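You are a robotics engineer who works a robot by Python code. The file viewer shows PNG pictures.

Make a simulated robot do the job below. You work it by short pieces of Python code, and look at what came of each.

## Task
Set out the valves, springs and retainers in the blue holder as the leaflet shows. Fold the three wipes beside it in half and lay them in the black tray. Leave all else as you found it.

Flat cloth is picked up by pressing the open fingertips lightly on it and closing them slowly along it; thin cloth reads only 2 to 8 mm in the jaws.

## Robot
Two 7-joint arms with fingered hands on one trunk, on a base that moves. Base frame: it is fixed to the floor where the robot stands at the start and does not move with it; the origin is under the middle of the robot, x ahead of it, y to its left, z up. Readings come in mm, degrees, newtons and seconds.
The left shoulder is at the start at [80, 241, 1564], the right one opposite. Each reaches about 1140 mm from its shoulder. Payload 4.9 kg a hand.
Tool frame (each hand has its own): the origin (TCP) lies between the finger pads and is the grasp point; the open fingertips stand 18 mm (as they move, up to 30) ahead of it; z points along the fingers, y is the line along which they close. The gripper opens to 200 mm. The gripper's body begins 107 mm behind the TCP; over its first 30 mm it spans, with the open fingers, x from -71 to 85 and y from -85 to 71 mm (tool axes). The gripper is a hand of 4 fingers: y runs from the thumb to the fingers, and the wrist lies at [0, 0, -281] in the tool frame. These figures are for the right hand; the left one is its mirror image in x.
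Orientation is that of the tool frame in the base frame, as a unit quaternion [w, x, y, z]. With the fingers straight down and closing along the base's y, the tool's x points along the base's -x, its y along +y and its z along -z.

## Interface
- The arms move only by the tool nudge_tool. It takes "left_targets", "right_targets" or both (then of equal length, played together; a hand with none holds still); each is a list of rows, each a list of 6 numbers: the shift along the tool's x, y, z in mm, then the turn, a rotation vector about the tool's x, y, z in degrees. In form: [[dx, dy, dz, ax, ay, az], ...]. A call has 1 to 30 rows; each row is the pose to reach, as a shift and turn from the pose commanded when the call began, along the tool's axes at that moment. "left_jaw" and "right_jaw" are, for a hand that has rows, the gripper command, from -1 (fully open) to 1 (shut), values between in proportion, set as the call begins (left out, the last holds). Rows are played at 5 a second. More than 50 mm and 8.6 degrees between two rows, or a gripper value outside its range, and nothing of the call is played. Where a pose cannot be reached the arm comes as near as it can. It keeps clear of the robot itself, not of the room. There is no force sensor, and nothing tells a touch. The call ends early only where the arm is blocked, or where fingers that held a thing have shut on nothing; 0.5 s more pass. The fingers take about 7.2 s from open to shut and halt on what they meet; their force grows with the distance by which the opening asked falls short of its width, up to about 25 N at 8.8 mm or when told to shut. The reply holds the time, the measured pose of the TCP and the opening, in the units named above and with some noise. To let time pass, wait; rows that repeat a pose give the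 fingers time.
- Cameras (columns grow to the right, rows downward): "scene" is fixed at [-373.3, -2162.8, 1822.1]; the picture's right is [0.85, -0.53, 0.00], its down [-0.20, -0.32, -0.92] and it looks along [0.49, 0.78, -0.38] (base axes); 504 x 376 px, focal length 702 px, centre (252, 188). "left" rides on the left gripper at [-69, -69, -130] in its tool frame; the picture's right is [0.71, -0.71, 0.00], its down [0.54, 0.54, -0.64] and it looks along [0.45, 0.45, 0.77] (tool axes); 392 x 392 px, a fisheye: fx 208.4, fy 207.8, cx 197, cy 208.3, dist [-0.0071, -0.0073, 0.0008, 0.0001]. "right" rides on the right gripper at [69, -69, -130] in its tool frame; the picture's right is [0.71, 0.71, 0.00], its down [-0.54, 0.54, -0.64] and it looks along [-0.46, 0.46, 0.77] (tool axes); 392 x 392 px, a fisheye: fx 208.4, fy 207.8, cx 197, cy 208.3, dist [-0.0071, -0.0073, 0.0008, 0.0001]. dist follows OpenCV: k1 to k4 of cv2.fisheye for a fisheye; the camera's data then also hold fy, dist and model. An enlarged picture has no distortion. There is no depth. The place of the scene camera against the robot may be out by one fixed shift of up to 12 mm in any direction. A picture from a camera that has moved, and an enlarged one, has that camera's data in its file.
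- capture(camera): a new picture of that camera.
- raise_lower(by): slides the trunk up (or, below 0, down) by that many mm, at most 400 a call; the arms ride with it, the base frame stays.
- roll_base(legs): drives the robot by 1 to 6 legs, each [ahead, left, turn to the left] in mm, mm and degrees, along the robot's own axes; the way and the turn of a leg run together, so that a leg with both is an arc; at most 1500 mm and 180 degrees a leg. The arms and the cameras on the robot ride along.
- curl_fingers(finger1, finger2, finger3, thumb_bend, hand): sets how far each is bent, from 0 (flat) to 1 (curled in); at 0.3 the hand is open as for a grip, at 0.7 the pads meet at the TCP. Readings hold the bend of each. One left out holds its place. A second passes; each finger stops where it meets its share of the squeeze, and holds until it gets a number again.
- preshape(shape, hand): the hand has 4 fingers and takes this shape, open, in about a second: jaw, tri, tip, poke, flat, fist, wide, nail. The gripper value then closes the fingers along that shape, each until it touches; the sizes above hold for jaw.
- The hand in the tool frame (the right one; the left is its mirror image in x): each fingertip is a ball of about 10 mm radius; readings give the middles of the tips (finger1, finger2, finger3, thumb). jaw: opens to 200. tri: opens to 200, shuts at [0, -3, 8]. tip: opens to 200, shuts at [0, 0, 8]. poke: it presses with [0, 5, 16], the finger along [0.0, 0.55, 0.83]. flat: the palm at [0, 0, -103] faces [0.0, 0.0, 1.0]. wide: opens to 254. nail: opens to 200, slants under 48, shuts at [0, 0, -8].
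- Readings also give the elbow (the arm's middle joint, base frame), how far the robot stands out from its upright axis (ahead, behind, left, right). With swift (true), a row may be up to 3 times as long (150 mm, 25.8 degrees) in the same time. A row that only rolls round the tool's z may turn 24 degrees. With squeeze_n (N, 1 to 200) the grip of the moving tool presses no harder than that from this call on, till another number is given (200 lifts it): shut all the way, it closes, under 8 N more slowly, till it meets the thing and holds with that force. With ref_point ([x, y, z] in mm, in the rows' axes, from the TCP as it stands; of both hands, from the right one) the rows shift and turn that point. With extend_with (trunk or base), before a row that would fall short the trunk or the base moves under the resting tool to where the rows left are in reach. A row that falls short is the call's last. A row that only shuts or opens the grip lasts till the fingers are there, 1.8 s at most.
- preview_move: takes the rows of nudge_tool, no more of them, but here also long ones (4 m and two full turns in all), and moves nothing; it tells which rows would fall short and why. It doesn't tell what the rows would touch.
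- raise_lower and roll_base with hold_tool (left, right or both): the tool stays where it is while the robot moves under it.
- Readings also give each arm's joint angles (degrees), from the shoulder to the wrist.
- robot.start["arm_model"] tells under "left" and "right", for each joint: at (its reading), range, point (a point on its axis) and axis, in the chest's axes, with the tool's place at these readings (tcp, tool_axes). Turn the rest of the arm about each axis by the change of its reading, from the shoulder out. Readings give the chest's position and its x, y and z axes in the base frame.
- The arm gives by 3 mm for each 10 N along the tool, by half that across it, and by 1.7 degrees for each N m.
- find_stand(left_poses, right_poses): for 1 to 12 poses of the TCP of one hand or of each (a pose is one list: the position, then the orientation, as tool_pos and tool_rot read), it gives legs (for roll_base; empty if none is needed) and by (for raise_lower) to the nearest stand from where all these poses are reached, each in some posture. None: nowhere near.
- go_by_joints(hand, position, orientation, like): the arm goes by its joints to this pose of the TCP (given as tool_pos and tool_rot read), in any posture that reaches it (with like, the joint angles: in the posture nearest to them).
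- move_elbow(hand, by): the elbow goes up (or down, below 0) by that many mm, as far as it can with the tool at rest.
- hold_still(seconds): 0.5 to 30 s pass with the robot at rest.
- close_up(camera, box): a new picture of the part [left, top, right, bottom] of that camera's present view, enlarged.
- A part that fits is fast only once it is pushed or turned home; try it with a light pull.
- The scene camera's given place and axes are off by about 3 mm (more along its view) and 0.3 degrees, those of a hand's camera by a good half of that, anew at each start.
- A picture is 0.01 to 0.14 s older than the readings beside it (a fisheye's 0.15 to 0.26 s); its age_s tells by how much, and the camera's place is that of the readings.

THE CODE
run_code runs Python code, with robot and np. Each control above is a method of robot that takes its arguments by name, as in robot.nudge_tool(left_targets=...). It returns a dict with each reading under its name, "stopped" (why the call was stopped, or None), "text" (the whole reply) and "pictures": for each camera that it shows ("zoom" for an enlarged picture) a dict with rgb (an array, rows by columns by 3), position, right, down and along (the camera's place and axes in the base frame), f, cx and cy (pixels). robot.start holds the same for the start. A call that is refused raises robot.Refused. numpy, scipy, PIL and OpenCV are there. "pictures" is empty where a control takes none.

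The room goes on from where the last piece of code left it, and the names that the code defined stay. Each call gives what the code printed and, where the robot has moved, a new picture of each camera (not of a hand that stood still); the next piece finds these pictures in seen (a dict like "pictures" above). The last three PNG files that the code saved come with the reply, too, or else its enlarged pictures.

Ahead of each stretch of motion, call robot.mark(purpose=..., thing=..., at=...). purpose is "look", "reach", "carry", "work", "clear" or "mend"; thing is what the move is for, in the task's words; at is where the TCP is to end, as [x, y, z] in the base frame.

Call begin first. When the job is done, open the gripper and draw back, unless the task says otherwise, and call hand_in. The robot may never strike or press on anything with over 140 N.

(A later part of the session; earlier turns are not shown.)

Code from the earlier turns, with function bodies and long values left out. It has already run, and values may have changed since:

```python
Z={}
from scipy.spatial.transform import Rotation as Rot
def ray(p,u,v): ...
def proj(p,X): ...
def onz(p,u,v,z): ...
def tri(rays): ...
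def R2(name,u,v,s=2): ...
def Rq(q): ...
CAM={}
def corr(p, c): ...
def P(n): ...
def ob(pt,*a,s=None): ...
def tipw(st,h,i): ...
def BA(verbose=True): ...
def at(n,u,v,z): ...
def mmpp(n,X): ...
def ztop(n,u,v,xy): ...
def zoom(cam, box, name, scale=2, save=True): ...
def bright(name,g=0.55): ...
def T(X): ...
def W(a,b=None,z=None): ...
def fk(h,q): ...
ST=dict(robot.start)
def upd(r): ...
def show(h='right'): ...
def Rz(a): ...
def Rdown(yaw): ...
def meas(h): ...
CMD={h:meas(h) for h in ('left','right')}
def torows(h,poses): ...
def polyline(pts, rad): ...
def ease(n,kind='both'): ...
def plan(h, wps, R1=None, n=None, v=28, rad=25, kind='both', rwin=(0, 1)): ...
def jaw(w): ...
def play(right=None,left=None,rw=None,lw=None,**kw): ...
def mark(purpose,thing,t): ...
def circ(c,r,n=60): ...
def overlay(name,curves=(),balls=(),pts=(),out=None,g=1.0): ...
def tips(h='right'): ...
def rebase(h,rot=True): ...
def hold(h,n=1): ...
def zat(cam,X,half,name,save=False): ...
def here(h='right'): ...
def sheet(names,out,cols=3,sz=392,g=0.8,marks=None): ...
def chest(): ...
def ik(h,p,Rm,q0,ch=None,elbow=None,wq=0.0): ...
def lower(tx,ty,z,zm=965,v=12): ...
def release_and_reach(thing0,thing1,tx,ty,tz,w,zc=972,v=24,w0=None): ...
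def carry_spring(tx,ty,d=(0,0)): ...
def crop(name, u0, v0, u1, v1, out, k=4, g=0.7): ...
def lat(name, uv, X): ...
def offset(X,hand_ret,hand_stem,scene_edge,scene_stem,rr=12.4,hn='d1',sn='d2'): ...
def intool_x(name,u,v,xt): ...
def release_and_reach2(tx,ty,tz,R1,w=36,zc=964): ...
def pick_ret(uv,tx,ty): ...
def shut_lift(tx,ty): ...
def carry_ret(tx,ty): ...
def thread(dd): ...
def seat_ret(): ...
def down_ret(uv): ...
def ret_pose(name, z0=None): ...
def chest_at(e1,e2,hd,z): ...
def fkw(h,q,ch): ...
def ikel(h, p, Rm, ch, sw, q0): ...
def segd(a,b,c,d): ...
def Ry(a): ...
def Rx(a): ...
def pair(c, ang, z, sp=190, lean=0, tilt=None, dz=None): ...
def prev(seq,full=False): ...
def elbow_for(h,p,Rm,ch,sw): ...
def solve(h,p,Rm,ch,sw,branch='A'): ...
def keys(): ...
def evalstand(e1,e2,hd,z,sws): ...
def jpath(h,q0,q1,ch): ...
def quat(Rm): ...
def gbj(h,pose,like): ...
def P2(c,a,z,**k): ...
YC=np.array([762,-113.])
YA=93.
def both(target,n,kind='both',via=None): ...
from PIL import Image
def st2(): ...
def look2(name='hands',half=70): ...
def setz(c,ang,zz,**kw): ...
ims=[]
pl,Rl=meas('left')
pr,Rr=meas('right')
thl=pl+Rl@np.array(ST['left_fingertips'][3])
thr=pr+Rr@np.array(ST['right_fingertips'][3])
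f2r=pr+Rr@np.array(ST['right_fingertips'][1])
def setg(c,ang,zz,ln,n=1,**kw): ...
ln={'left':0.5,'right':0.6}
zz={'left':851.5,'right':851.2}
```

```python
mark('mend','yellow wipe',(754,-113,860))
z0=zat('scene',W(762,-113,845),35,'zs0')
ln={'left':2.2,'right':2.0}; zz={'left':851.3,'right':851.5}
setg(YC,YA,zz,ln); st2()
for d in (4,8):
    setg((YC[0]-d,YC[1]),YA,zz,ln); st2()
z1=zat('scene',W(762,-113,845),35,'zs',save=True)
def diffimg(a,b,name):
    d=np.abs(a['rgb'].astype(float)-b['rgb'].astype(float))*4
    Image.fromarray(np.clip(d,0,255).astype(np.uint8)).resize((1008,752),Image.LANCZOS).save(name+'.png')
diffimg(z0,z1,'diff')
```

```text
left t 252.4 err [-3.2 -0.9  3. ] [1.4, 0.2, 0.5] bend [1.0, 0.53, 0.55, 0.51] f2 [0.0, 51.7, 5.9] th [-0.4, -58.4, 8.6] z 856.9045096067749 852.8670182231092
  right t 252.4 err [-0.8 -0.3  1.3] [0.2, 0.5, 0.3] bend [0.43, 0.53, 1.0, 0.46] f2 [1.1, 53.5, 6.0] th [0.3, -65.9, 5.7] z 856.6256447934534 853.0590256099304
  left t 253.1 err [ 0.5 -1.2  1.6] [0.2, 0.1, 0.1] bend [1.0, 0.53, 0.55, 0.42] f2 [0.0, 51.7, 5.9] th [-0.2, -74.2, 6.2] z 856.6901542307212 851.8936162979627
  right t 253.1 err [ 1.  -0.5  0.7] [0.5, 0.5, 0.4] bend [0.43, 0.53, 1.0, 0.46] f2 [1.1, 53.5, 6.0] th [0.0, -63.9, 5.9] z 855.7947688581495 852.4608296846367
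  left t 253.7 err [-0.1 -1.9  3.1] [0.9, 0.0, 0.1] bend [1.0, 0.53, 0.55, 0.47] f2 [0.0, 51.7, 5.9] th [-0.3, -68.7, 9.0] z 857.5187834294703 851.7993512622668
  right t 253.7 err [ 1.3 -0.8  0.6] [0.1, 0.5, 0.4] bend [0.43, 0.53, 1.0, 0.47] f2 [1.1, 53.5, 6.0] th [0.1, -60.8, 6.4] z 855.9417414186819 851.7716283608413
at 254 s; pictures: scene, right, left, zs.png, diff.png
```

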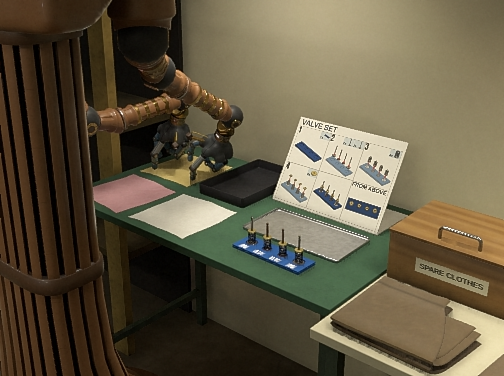

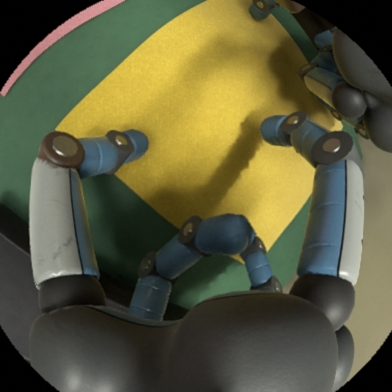

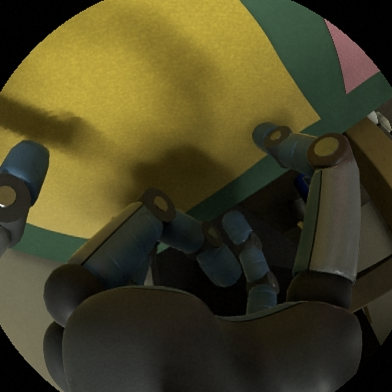

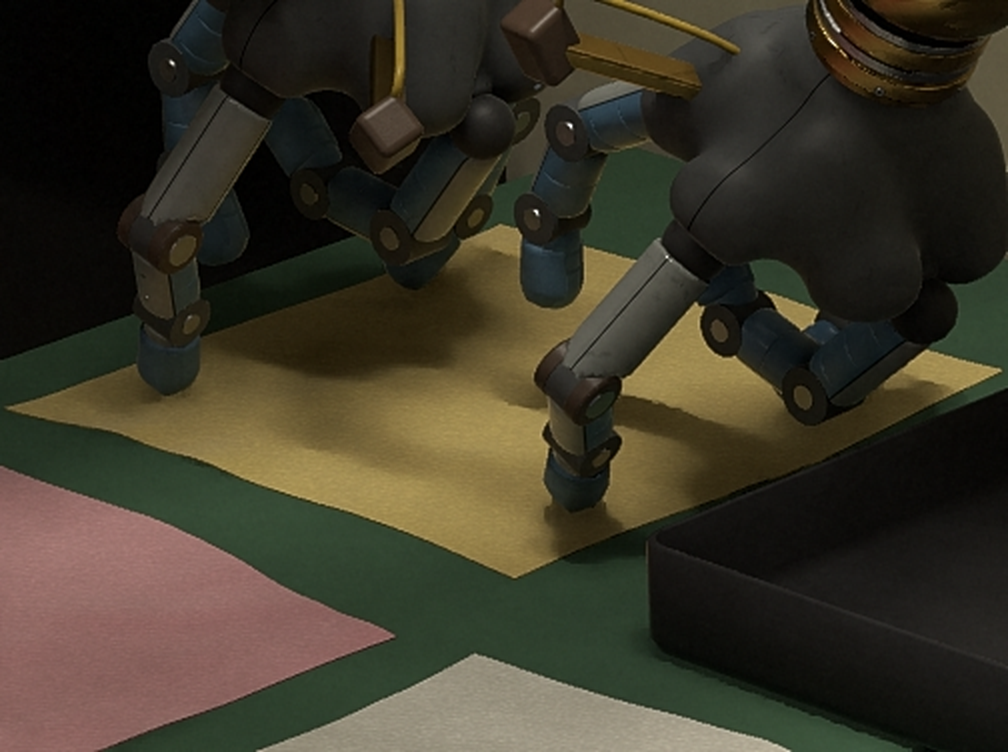

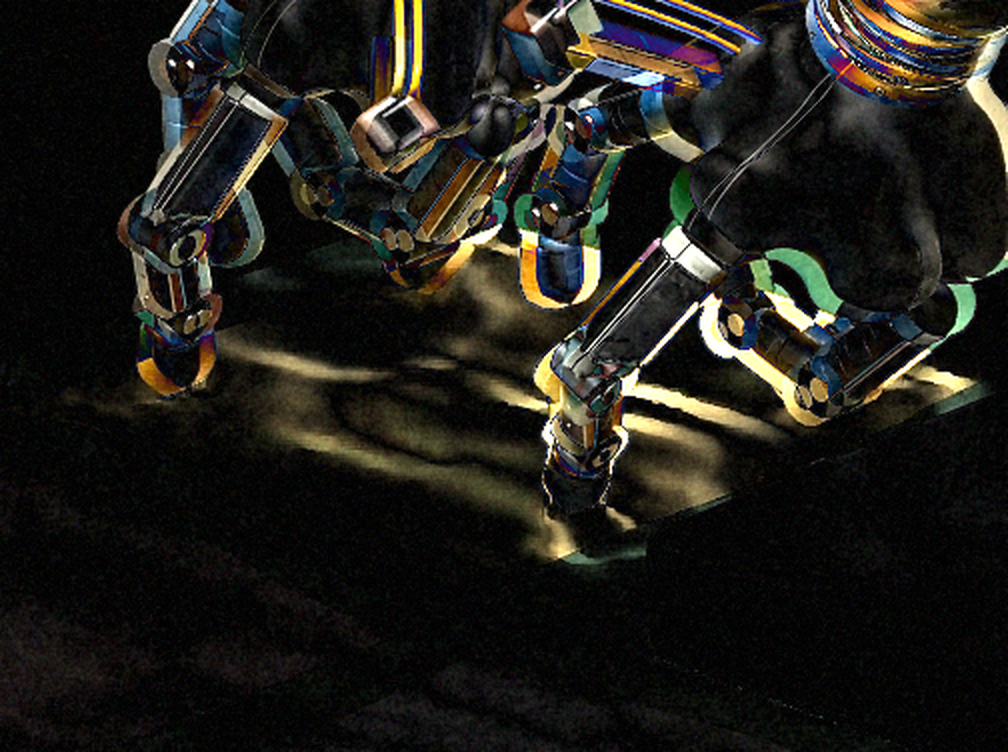

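```python
PSI={'left':45,'right':-45}
def pair2(c,ang,z,sp=180,lean=0,tilt=None,dz=None,psi=None):
    tilt=tilt or {'left':0,'right':0}; psi=psi or PSI
    u=np.array([np.cos(np.radians(ang)),np.sin(np.radians(ang))])*sp/2; out={}
    for h,s in (('left',1),('right',-1)):
        Rm=Rdown(ang-180)@Rx(-lean)@Ry(tilt[h])@Rz(psi[h])
        out[h]=(W(c[0]+s*u[0],c[1]+s*u[1],z+(dz or {}).get(h,0))-8*Rm[:,2],Rm)
    return out
for psi in ({'left':45,'right':-45},{'left':0,'right':0}):
  for sp in (180,210):
    print(psi,sp)
    print(prev([pair(YC,YA,880),pair2(YC,YA,880,sp=sp,psi=psi),pair2(YC,YA,850,sp=sp,psi=psi)]))
```

```text
{'left': 45, 'right': -45} 180
right hand would fall short: row 2, 3 (row 2: the arm is stretched; short by 2.0 mm and 8.0 degrees; the last pose is in reach with the trunk moved by -50.0 mm; with extend_with the robot looks for a place from which the rows are in reach)
{'left': 45, 'right': -45} 210
right hand would fall short: row 3 (row 3: the arm is stretched; short by 25.0 mm and 0.0 degrees; the last pose is in reach with the trunk moved by -50.0 mm; with extend_with the robot looks for a place from which the rows are in reach)
{'left': 0, 'right': 0} 180
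right hand would fall short: row 3 (row 3: the arm is stretched; short by 29.0 mm and 2.0 degrees; the last pose is in reach with the trunk moved by -50.0 mm; with extend_with the robot looks for a place from which the rows are in reach)
{'left': 0, 'right': 0} 210
right hand would fall short: row 3 (row 3: the arm is stretched; short by 21.0 mm and 0.0 degrees; the last pose is in reach with the trunk moved by -50.0 mm; with extend_with the robot looks for a place from which the rows are in reach)
at 254 s; pictures: scene
```

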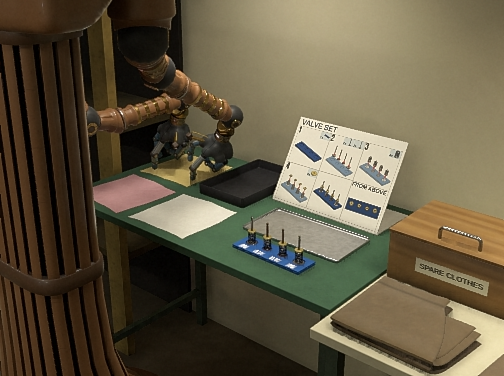

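```python
mark('reach','yellow wipe',(762,-113,875))
g=pair(YC,YA,872)
b=both(g,2); play(right=b['right'],left=b['left'])
r=upd(robot.raise_lower(by=-80,hold_tool='both')); print(r['stopped'])
for h in ('left','right'):
    print(h,T(meas(h)[0]-CMD[h][0])); show(h)
print([l for l in r['text'].split('\n') if 'command' in l])
for h in ('left','right'): rebase(h)
print(prev([pair2(YC,YA,872),pair2(YC,YA,850)],full=True))
```

```text
right t 254.7 T [ 767.8 -211.9  878.9] err [ 0.6 -0.  -0. ] rot err [0.25, -0.19, -0.28] grip 85.0
left t 254.7 T [757.1 -21.3 879.1] err [-0.  -0.5 -0.4] rot err [0.12, 0.05, -0.16] grip 85.1
None
left [-0.2 -0.9 -0.2]
t 256.6 left T [757.  -21.8 879.3] W [734.5, 184.5, 879.3] q [-0.142, 0.574, 0.8, 0.101] grip 85.1 joints [34.1, 33.1, -42.2, 82.2, 1.5, -109.7, 5.9]
   tips [[26.1, -0.3, -56.4], [0.0, 51.7, 5.9], [47.1, -0.3, 8.2], [0.0, -70.3, 10.0]] [1.0, 0.53, 0.55, 0.48] elbowT [ 353.7  -68.6 1066. ] chest [  43.  -435.7 1423.6]
right [ 0.3 -0.2  0.4]
t 256.6 right T [ 767.4 -212.1  879.3] W [796.2, 4.2, 879.3] q [-0.211, 0.564, 0.784, 0.153] grip 85.0 joints [-54.8, 77.3, 113.4, 60.2, -58.6, -72.1, -22.8]
   tips [[76.7, -0.2, 8.7], [1.1, 53.5, 6.0], [25.1, -0.6, -56.6], [-0.2, -63.2, 5.8]] [0.43, 0.53, 1.0, 0.47] elbowT [ 396.8 -346.7 1310. ] chest [  43.  -435.7 1423.6]
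[]
every row is in reach
left fingertips at the last pose, as now bent (base frame): [[747.0, 207.0, 914.0], [782.0, 161.0, 851.0], [756.0, 226.0, 849.0], [672.0, 215.0, 848.0]]
right fingertips at the last pose, as now bent (base frame): [[724.0, 47.0, 850.0], [816.0, 61.0, 852.0], [770.0, 25.0, 915.0], [766.0, -43.0, 851.0]]
at 257 s; pictures: scene, right, left
```

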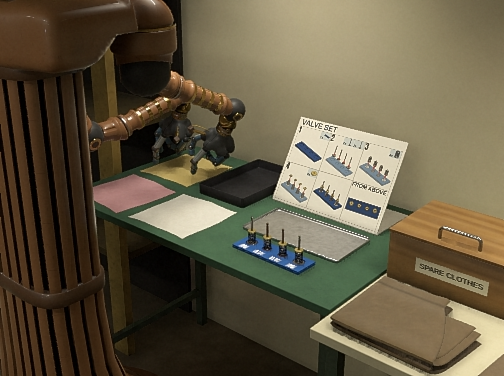

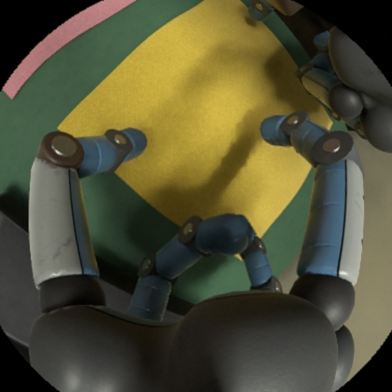

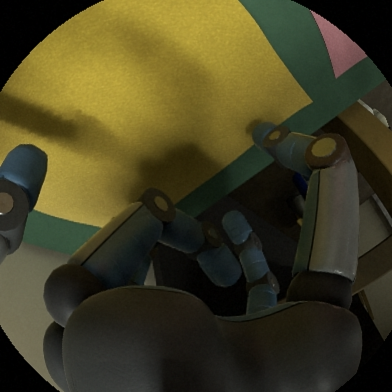

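```python
g=pair2(YC,YA,875)
b=both(g,10)
r=play(right=b['right'],left=b['left'])
if not r['stopped']:
    r=play(left=hold('left',3),lw=56); print(ST['left_shape'],ST['left_fingertips'],ST['left_bend'])
    r=play(right=hold('right',3),rw=56); print(ST['right_shape'],ST['right_fingertips'],ST['right_bend'])
show('left'); show('right')
z=zat('scene',W(762,-113,900),55,'zs',save=True)
```

```text
right t 259.1 T [ 767.9 -201.9  882. ] err [ 1.2  1.  -1. ] rot err [-0.12, 0.5, 0.01] grip 85.0
left t 259.1 T [757.8 -23.2 882.6] err [ 0.5 -0.  -0.4] rot err [-0.1, -0.06, -0.15] grip 85.1
left t 261.1 T [757.8 -23.2 882.5] err [ 0.5 -0.  -0.5] rot err [-0.1, -0.06, 0.01] grip 56.3
jaw [[-36.4, 0.2, 7.7], [-0.6, 35.6, 8.0], [35.8, 0.6, 8.1], [-0.2, -38.0, 7.6]] [0.6, 0.6, 0.59, 0.58]
right t 262.7 T [ 767.5 -202.2  882.2] err [ 0.8  0.6 -0.8] rot err [-0.01, 0.47, 0.01] grip 55.4
nail [[144.2, 0.0, -11.1], [-0.3, 38.3, -2.7], [-146.7, 0.3, -14.2], [0.3, -37.2, -2.6]] [0.0, 0.62, 0.0, 0.53]
t 262.7 left T [757.8 -23.2 882.5] W [735.6, 183.4, 882.5] q [0.001, 0.849, 0.528, 0.0] grip 55.7 joints [41.6, 35.8, -42.2, 81.1, 24.3, -107.3, -39.9]
   tips [[-37.9, -0.3, 7.8], [0.0, 37.1, 8.5], [37.8, 0.5, 8.0], [-0.2, -38.0, 7.6]] [0.59, 0.59, 0.59, 0.59] elbowT [ 346.6  -27.2 1079. ] chest [  43.1 -435.  1423.7]
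t 262.7 right T [ 767.5 -202.2  882.2] W [793.6, 13.7, 882.2] q [-0.004, 0.227, 0.974, -0.001] grip 55.4 joints [-54.7, 72.1, 92.4, 37.2, -80.4, -74.5, -31.9]
   tips [[144.2, 0.0, -11.1], [-0.3, 38.3, -2.7], [-146.7, 0.3, -14.2], [0.3, -37.2, -2.6]] [0.0, 0.62, 0.0, 0.53] elbowT [ 395.3 -355.7 1285. ] chest [  43.1 -435.  1423.7]
at 263 s; pictures: scene, right, left, zs.png
```

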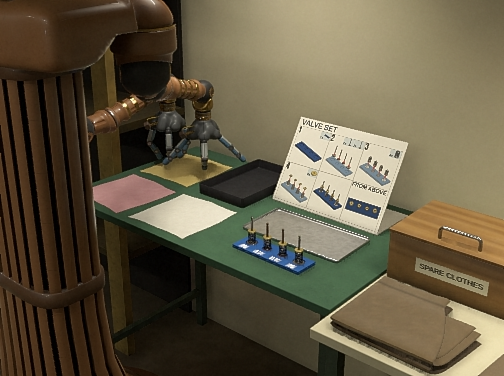

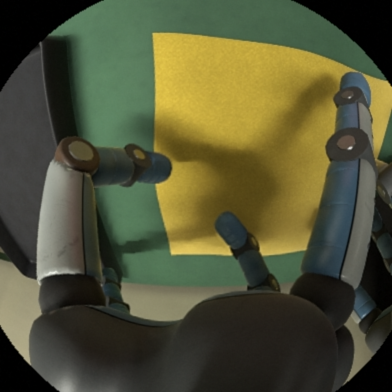

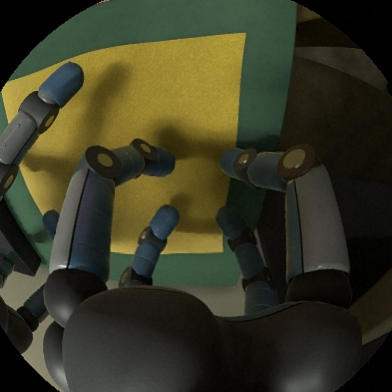

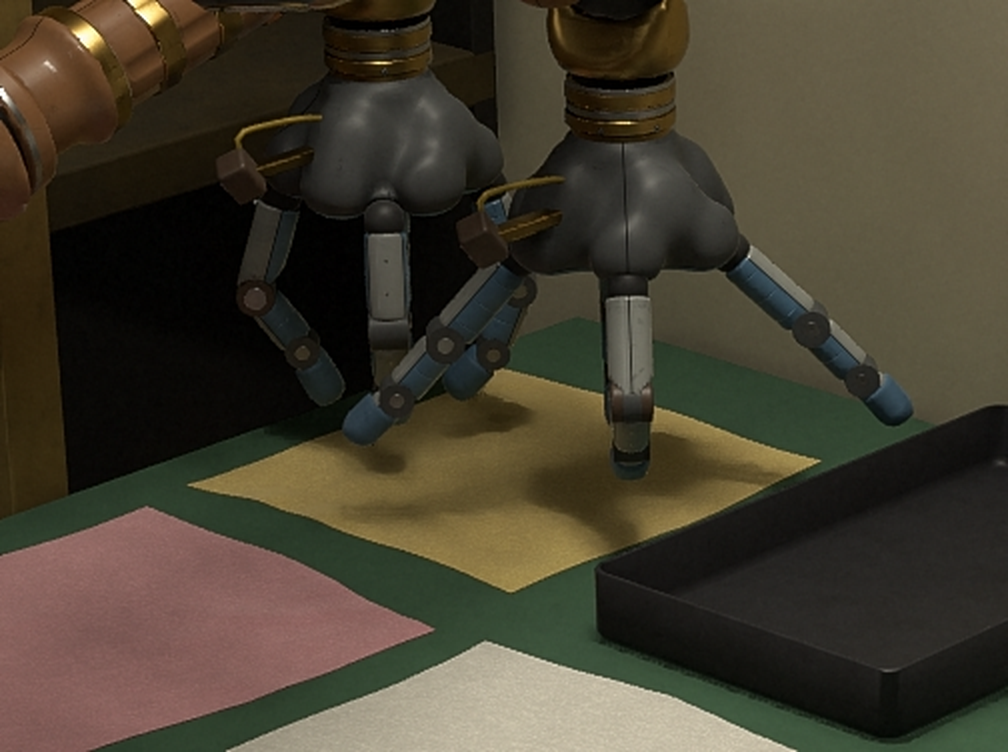

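```python
def st1(h):
    p,Rm=meas(h); tp=np.array(ST[h+'_fingertips'])
    print(' ',h,'t',ST['time_s'],'cmdz',round(T(CMD[h][0])[2]-8,1),'err',T(p-CMD[h][0]),np.degrees(Rot.from_matrix(CMD[h][1].T@Rm).as_rotvec()).round(1).tolist(),'grip',ST[h+'_grip_width'],'r',np.hypot(tp[:,0],tp[:,1]).round(1).tolist(),'tz',tp[:,2].tolist(),'z',[round(float(T(p+Rm@t)[2]),1) for t in tp])
def go1(h,pose,n=1,w=None,**kw):
    ps=plan(h,[T(pose[0])],pose[1],n=n) if n>1 else [pose]
    a={h+'_targets':torows(h,ps)}; a.update(kw)
    if w is not None: a[h+'_jaw']=jaw(w)
    r=upd(robot.nudge_tool(**a)); CMD[h]=pose
    if r['stopped']: CMD[h]=meas(h)
    return r
mark('reach','yellow wipe',(757,-25,858))
go1('left',pair2(YC,YA,853.0,sp=176)['left'],n=3); st1('left')
for zc in (852,851,850,849,848):
    go1('left',pair2(YC,YA,zc,sp=176)['left']); st1('left')
    if T(meas('left')[0]-CMD['left'][0])[2]>0.9: break
z0=zat('scene',W(762,-113,845),35,'zs',save=True)
```

```text
left t 263.7 cmdz 853.0 err [ 0.3  0.5 -0.6] [0.1, -0.1, -0.0] grip 55.7 r [37.9, 37.1, 37.8, 38.0] tz [7.8, 8.5, 8.0, 7.6] z [852.7, 851.9, 852.3, 852.8]
  left t 264.2 cmdz 852.0 err [0.1 0.5 0.1] [0.0, 0.0, -0.0] grip 55.8 r [37.9, 37.1, 37.8, 38.0] tz [7.8, 8.5, 8.0, 7.6] z [852.3, 851.6, 852.1, 852.5]
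  left t 264.7 cmdz 851.0 err [0.1 0.6 1. ] [0.1, 0.1, 0.2] grip 55.8 r [37.9, 37.1, 37.8, 38.0] tz [7.8, 8.5, 8.0, 7.6] z [852.2, 851.4, 852.0, 852.5]
at 265 s; pictures: scene, left, zs.png
```

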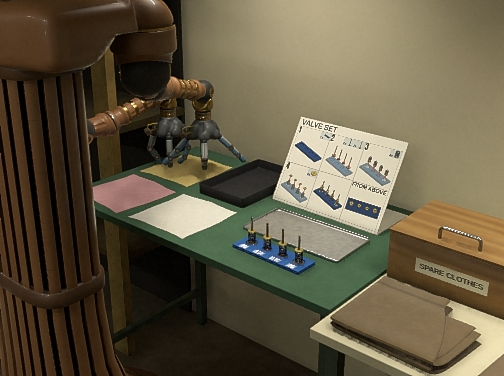

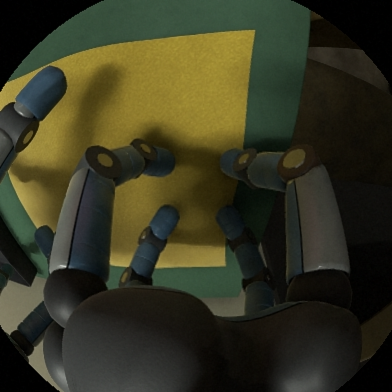

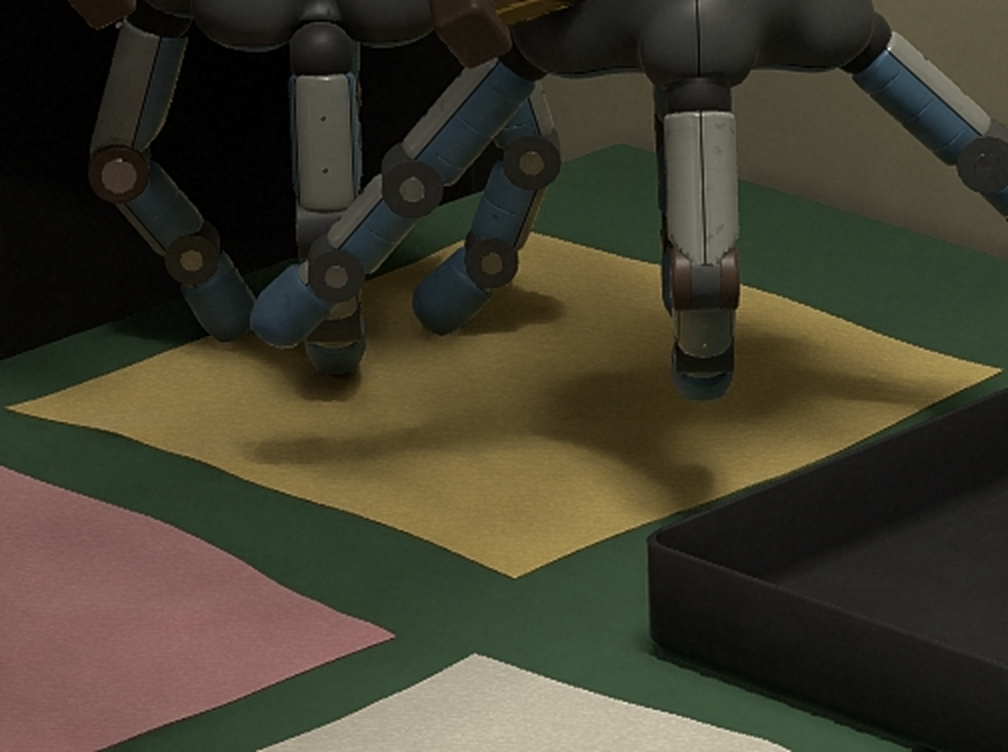

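```python
mark('work','yellow wipe',(757,-25,858))
go1('left',CMD['left'],w=40); st1('left')
z1=zat('scene',W(762,-113,845),35,'zs',save=True)
diffimg(z0,z1,'diff')
```

```text
STOPPED: stopped in row 1 (left hand): the held thing left the tool; the commanded pose is now the measured one
  left t 266.0 cmdz 851.0 err [0. 0. 0.] [0.0, 0.0, 0.0] grip 39.9 r [27.3, 27.1, 27.2, 27.6] tz [7.1, 6.8, 6.6, 7.2] z [851.9, 852.2, 852.4, 851.8]
at 266 s; pictures: scene, left, zs.png, diff.png
```

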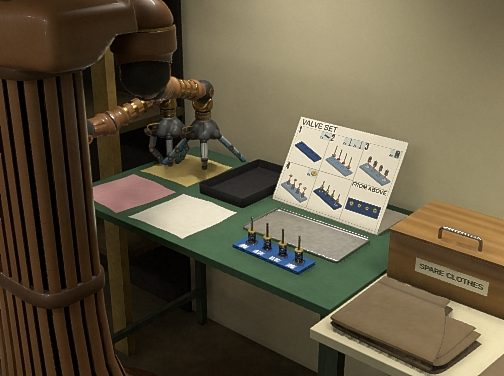

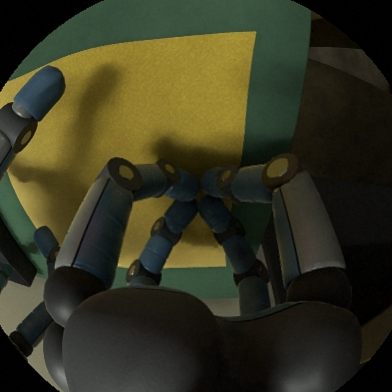

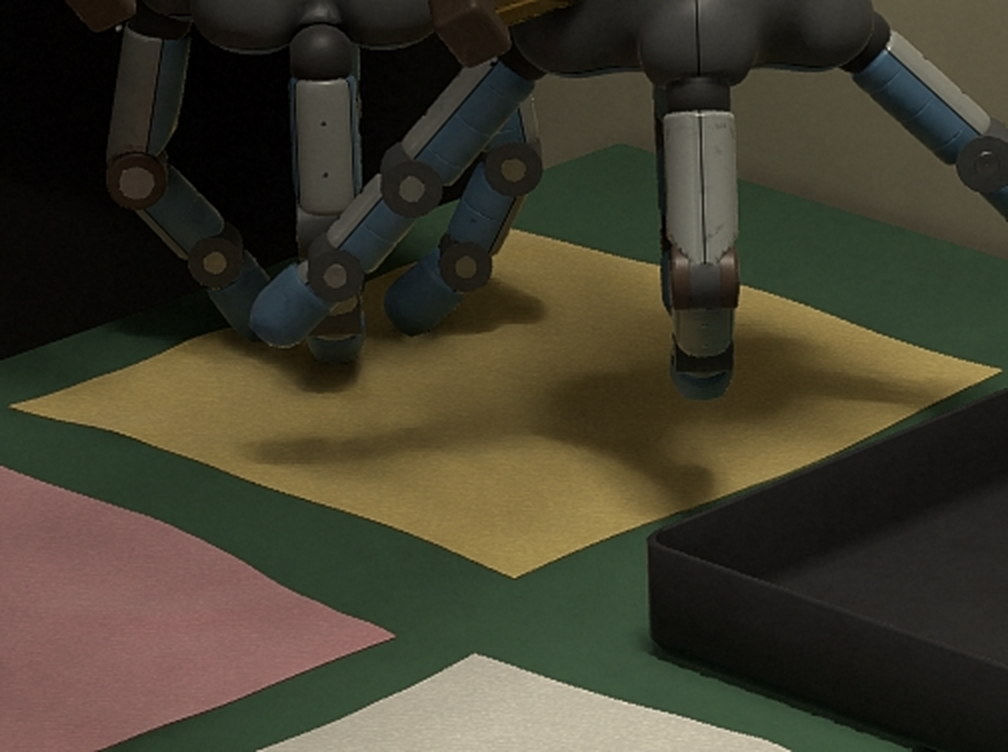

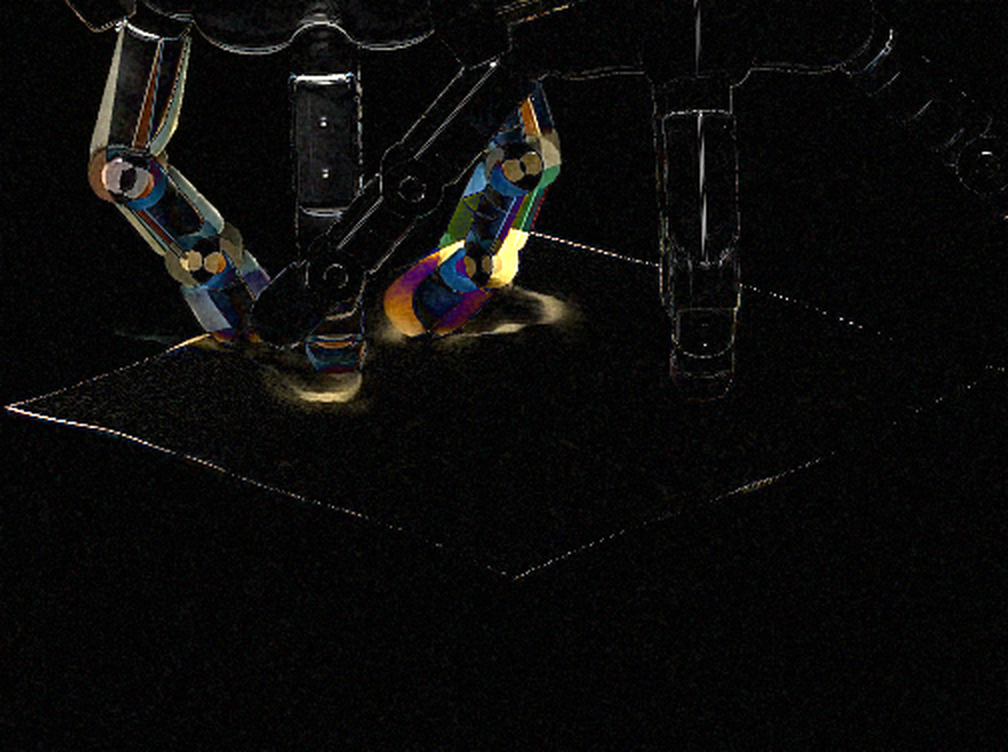

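```python
r=robot.capture(camera='left'); upd(r); st1('left'); print(r['text'][:900])
p,Rm=meas('left')
z=zat('left',p+Rm@np.array([0,0,18]),80,'zl',save=True)
z2=zat('scene',W(762,-113,845),35,'zs',save=True)
diffimg(z0,z2,'diff')
```

```text
left t 266.0 cmdz 851.0 err [0. 0. 0.] [0.0, 0.0, 0.0] grip 39.9 r [27.3, 27.1, 27.2, 27.6] tz [7.1, 6.8, 6.6, 7.2] z [851.9, 852.2, 852.4, 851.8]
taken
at 266 s; pictures: zl.png, zs.png, diff.png
```

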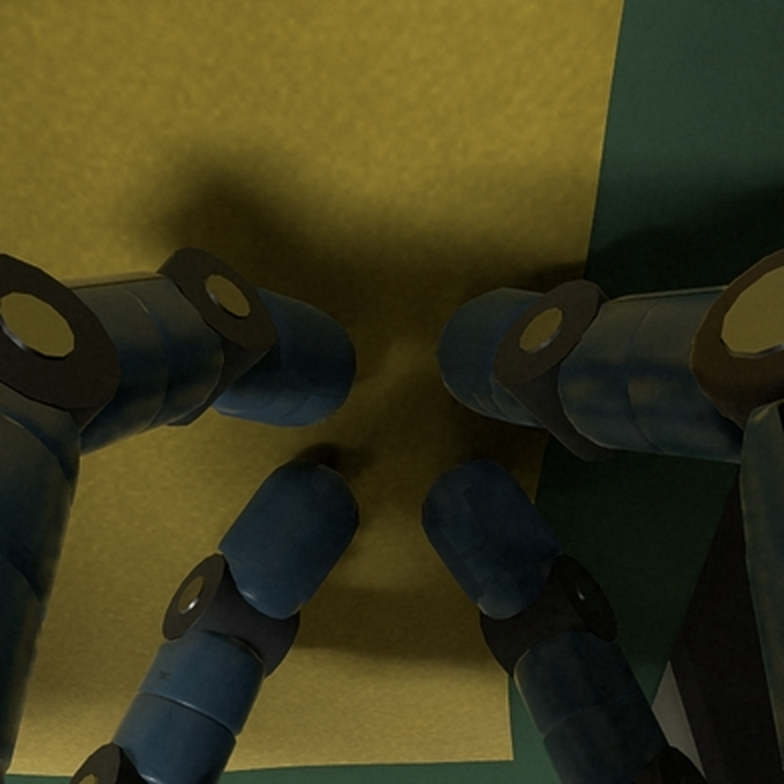

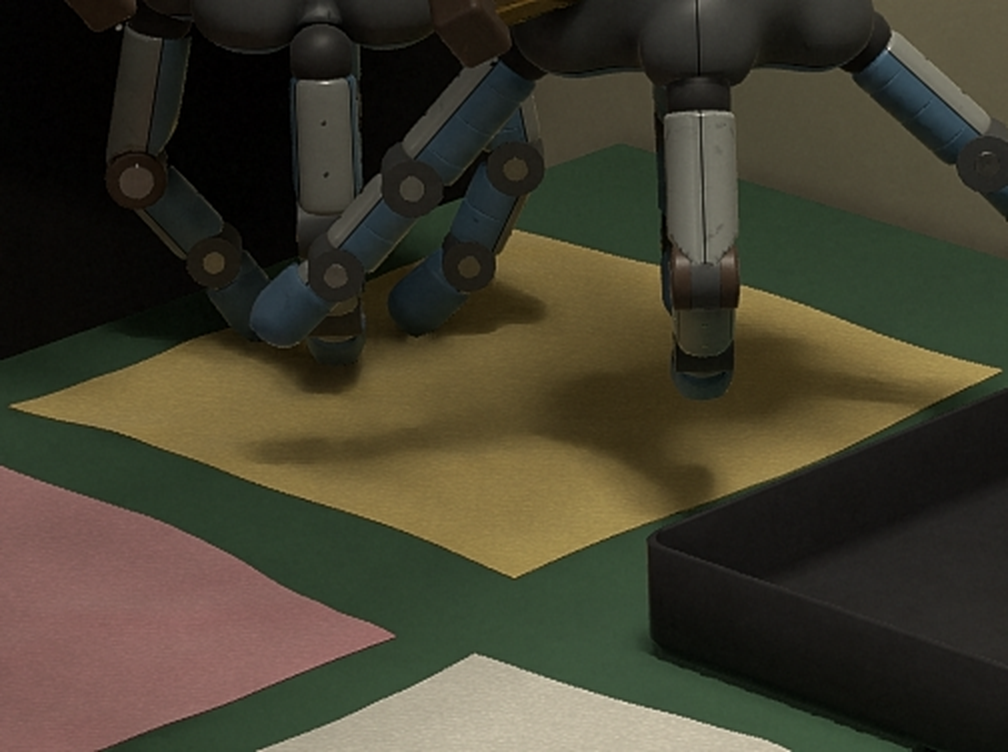

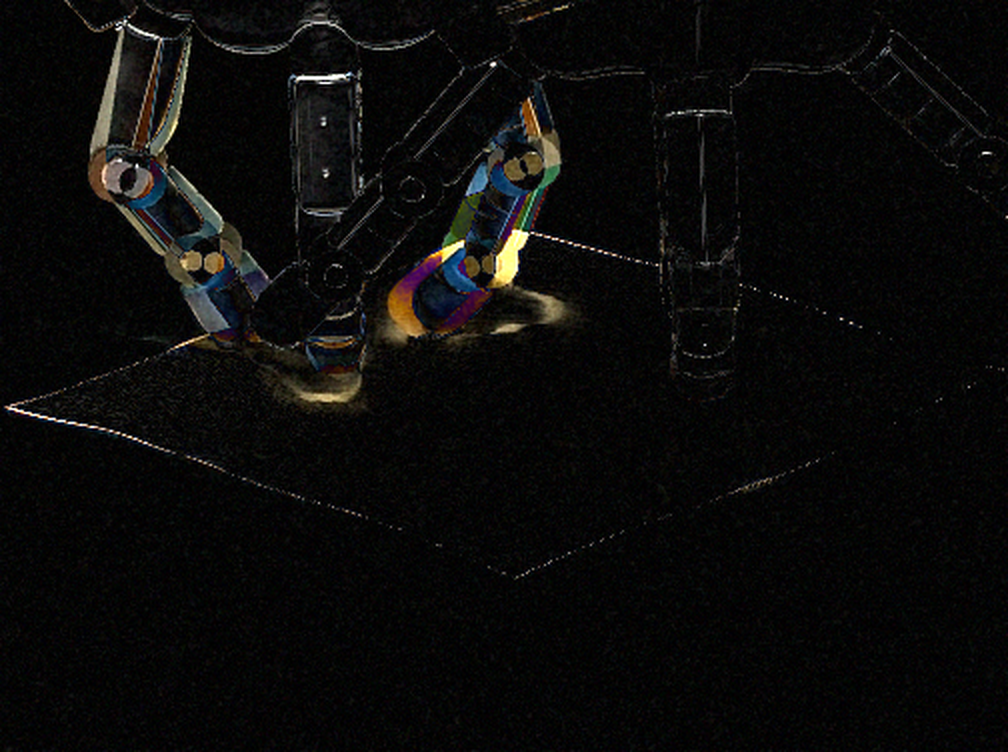

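```python
diffimg(Z['zs0'],z0,'diff')
ims=[]
for X in (W(757,11,841),W(640,-100,841)):
    z=zat('left',X,40,'zz'); im=Image.fromarray(z['rgb']).resize((700,700),Image.LANCZOS)
    ims.append(np.clip(np.array(im).astype(float)*1.7,0,255).astype(np.uint8))
Image.fromarray(np.hstack(ims)).save('hands.png')
z=zat('scene',W(470,-270,845),42,'zw',save=True)
```

```text
at 266 s; pictures: diff.png, hands.png, zw.png
```

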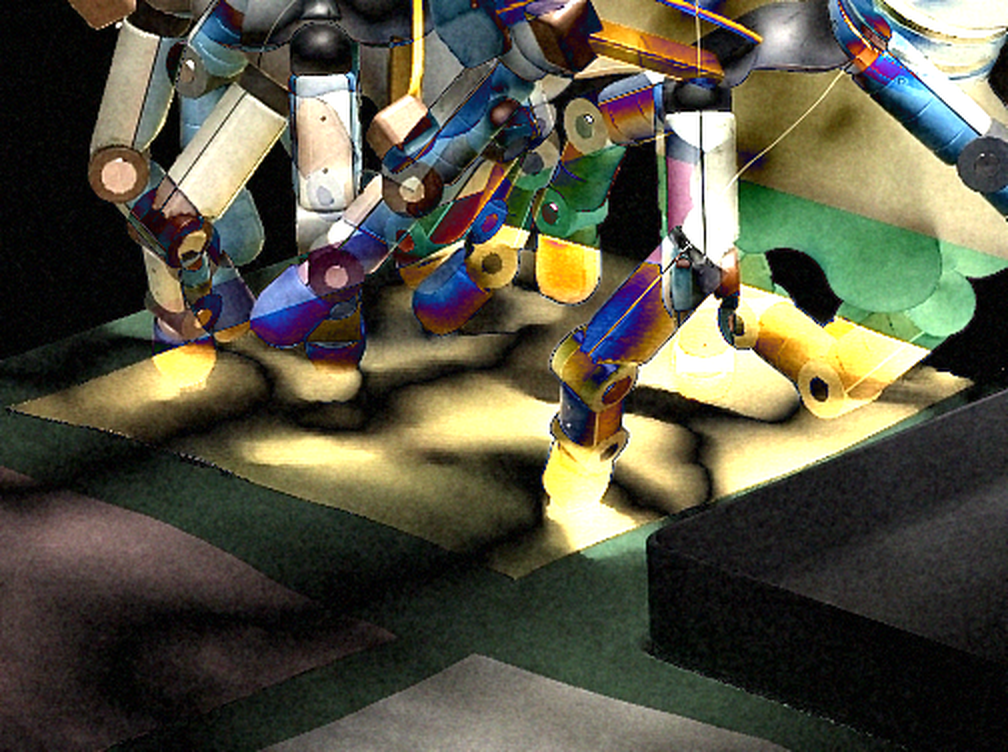

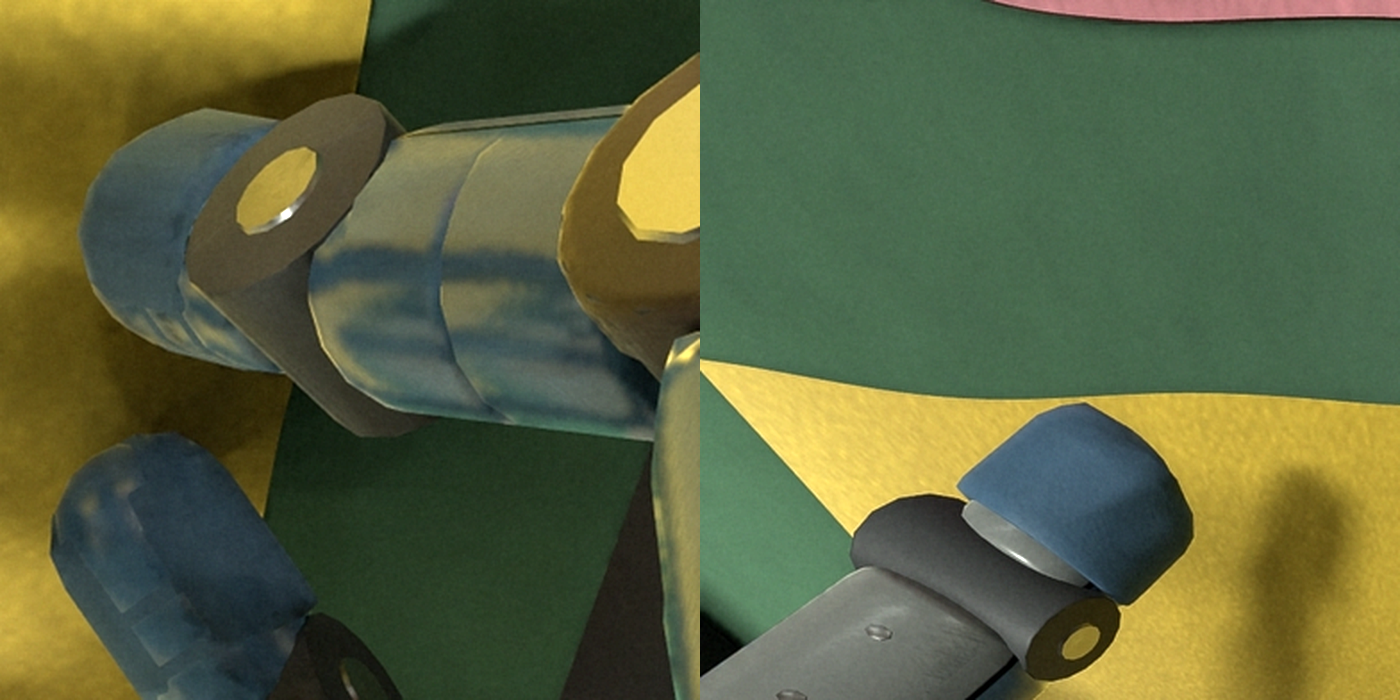

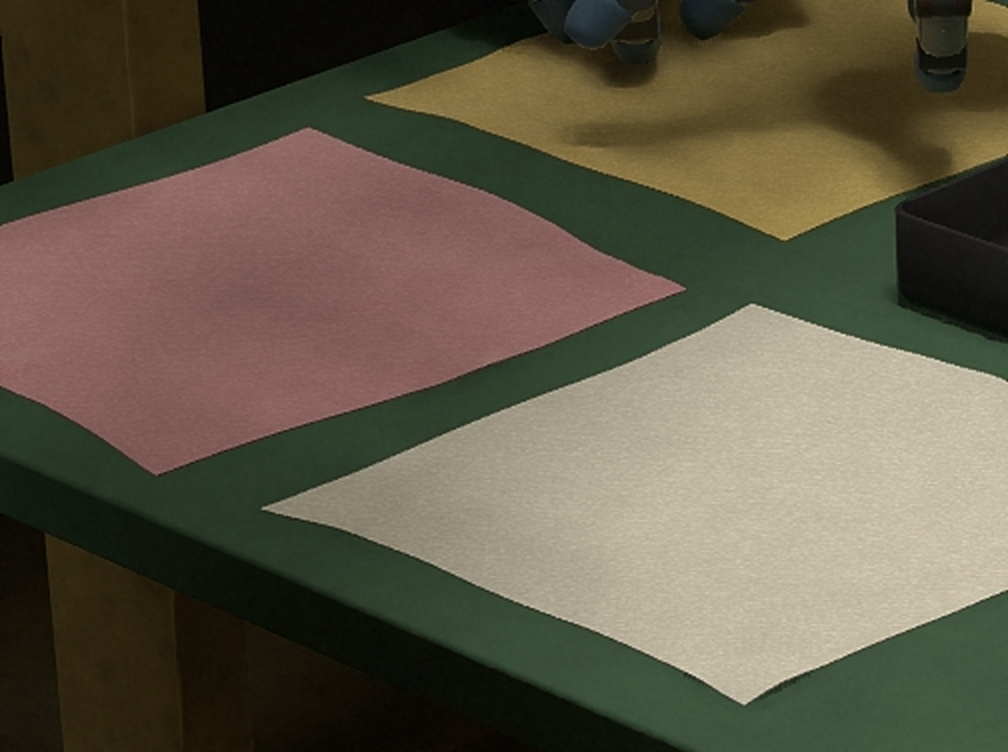

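```python
mark('mend','yellow wipe',(757,-15,856))
P0=pair2(YC,YA,849.3,sp=176)['left']
go1('left',P0); st1('left')
za=zat('scene',W(762,-113,845),35,'zs0')
P1=(P0[0]+W(0,10,0)-W(0,0,0),P0[1])
go1('left',P1,n=4); st1('left')
zb=zat('scene',W(762,-113,845),35,'zs',save=True)
diffimg(za,zb,'diff')
```

```text
left t 266.8 cmdz 849.3 err [0.1 0.1 2.4] [0.0, 0.0, 0.2] grip 39.7 r [28.9, 29.4, 29.5, 27.4] tz [8.3, 7.7, 7.6, 8.0] z [851.4, 852.0, 852.1, 851.7]
  left t 268.1 cmdz 849.3 err [ 0.2 -1.   2.4] [-0.2, -0.1, 0.2] grip 41.0 r [28.9, 30.4, 29.1, 30.1] tz [8.3, 7.9, 8.7, 8.5] z [851.5, 851.9, 850.9, 851.1]
at 268 s; pictures: scene, left, zs.png, diff.png
```

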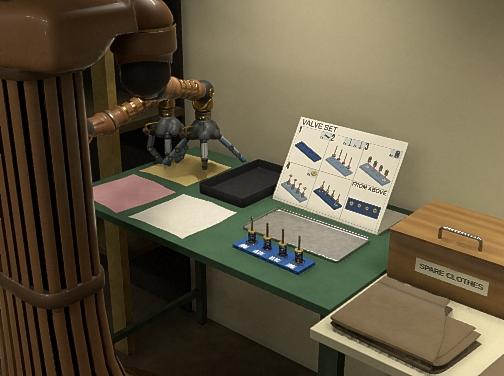

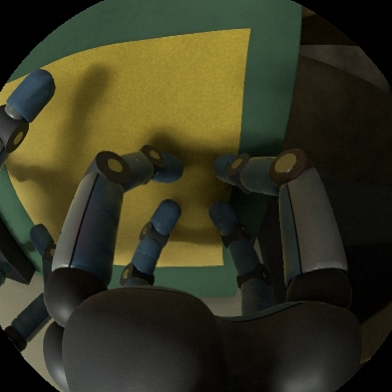

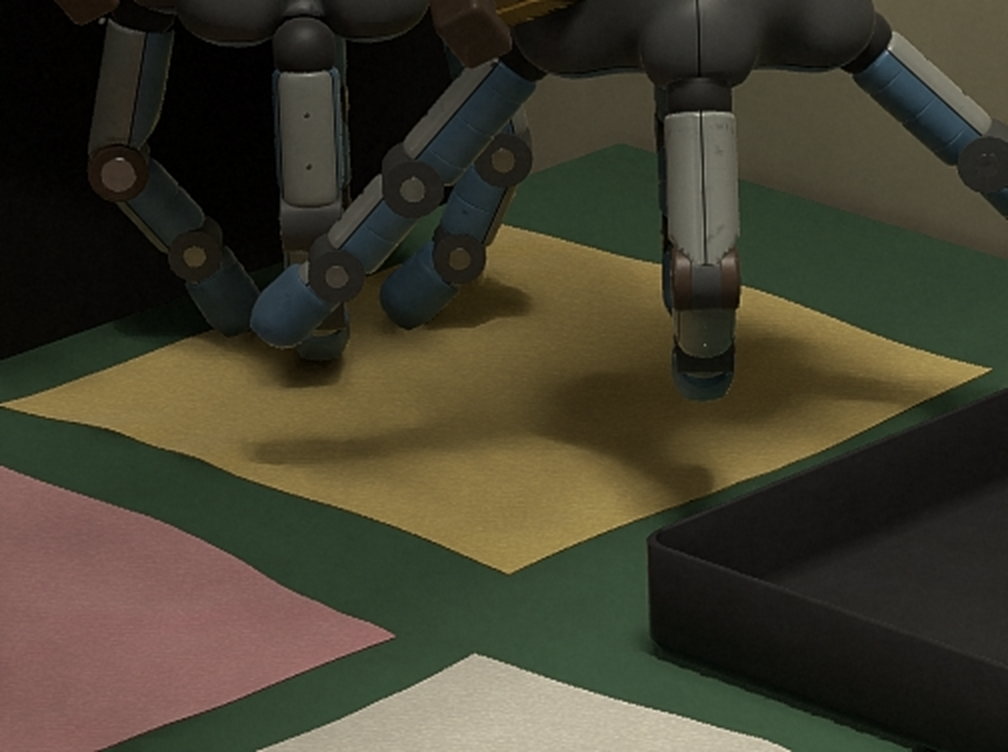

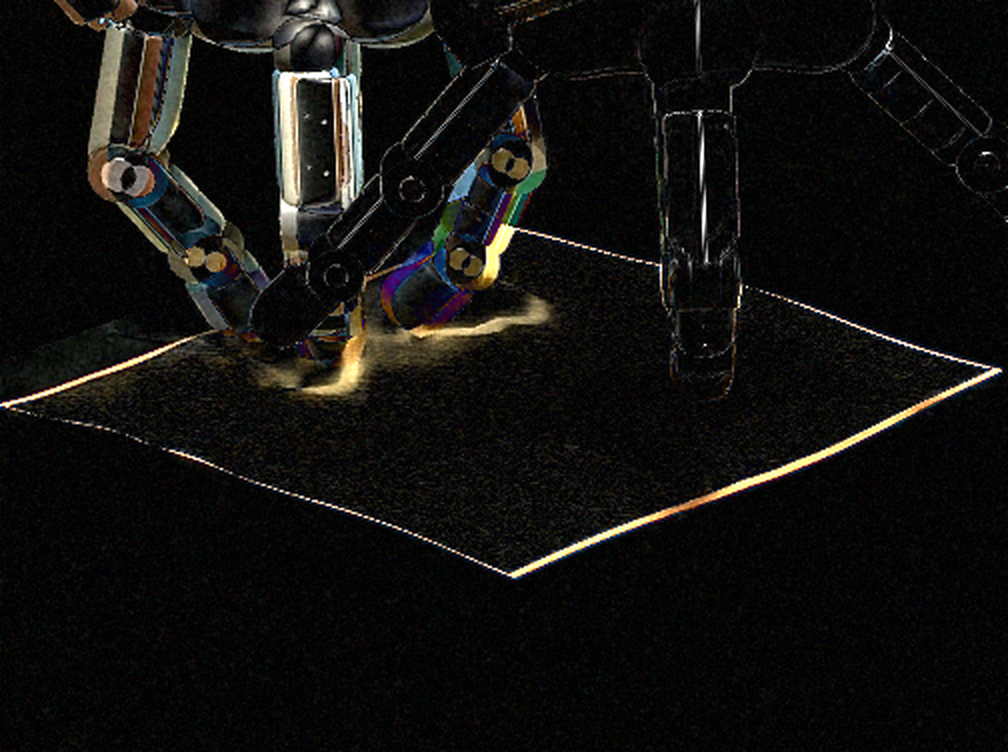

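```python
import cv2
print(ST['left_fingertips'])
def corner(z,u,v):
    g=(z['rgb'].astype(np.float32)[...,0]-0.6*z['rgb'].astype(np.float32)[...,1])
    c=np.array([[[u/2,v/2]]],np.float32)
    cv2.cornerSubPix(cv2.GaussianBlur(g,(0,0),0.7),c,(6,6),(-1,-1),(3,40,0.01))
    return c[0,0]*2
Z['za']=za; Z['zb']=zb; CAM['za']='scene'; CAM['zb']='scene'
for (u,v),(u2,v2) in (((515,577),(509,573)),((1000,370),(991,368))):
    a=corner(za,u,v); b=corner(zb,u2,v2)
    print(a,b,T(at('za',*a,841)),T(at('zb',*b,841)))
p,Rm=meas('left')
zold=Z['zl']
z=zat('left',p+Rm@np.array([0,0,18]),80,'zl2',save=True)
```

```text
[[-28.9, 0.3, 8.3], [1.6, 30.4, 7.9], [29.0, 2.2, 8.7], [0.5, -30.1, 8.5]]
[513.4 577.6] [507.7 573.7] [ 641.2 -244.5  841. ] [ 642.3 -240.6  841. ]
[1001.9  369.1] [991.3 368.4] [ 893.7 -232.1  841. ] [ 891.7 -228.7  841. ]
at 268 s; pictures: zl2.png
```

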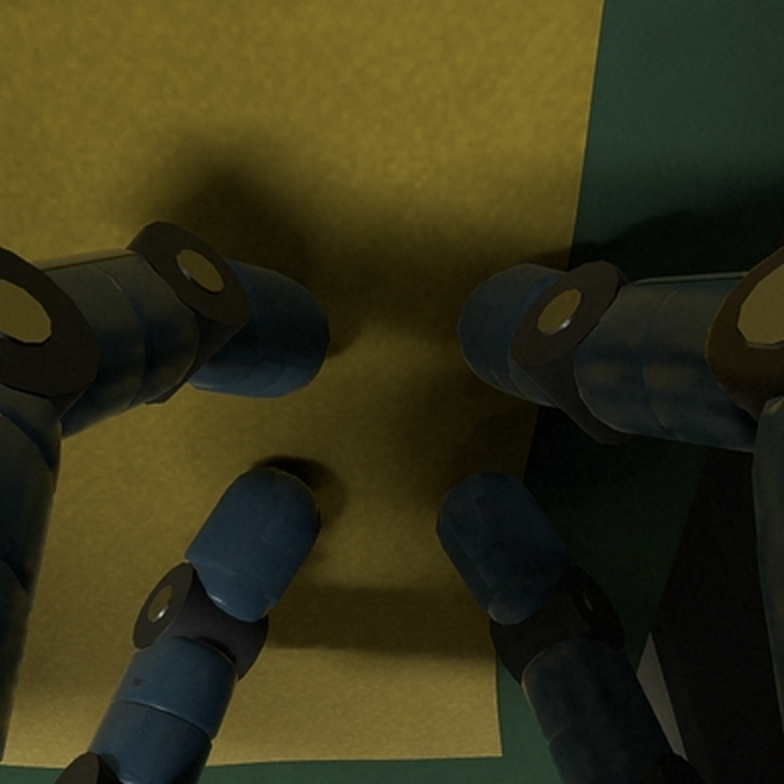

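```python
z=zat('scene',W(760,64,960),60,'zsh',save=True)
p=robot.capture(camera='left')['pictures']['left']
z2=zoom('left',[250,60,392,300],'zsl',save=False)
im=Image.fromarray(z2['rgb']); print(im.size)
Image.fromarray(np.clip((np.array(im)/255.)**0.55*255,0,255).astype(np.uint8)).resize((im.width*2,im.height*2),Image.LANCZOS).save('zsl.png')
Image.fromarray(np.clip((z['rgb']/255.)**0.6*255,0,255).astype(np.uint8)).resize((1008,752),Image.LANCZOS).save('zsh.png')
```

```text
(392, 392)
at 268 s; pictures: zsl.png, zsh.png
```

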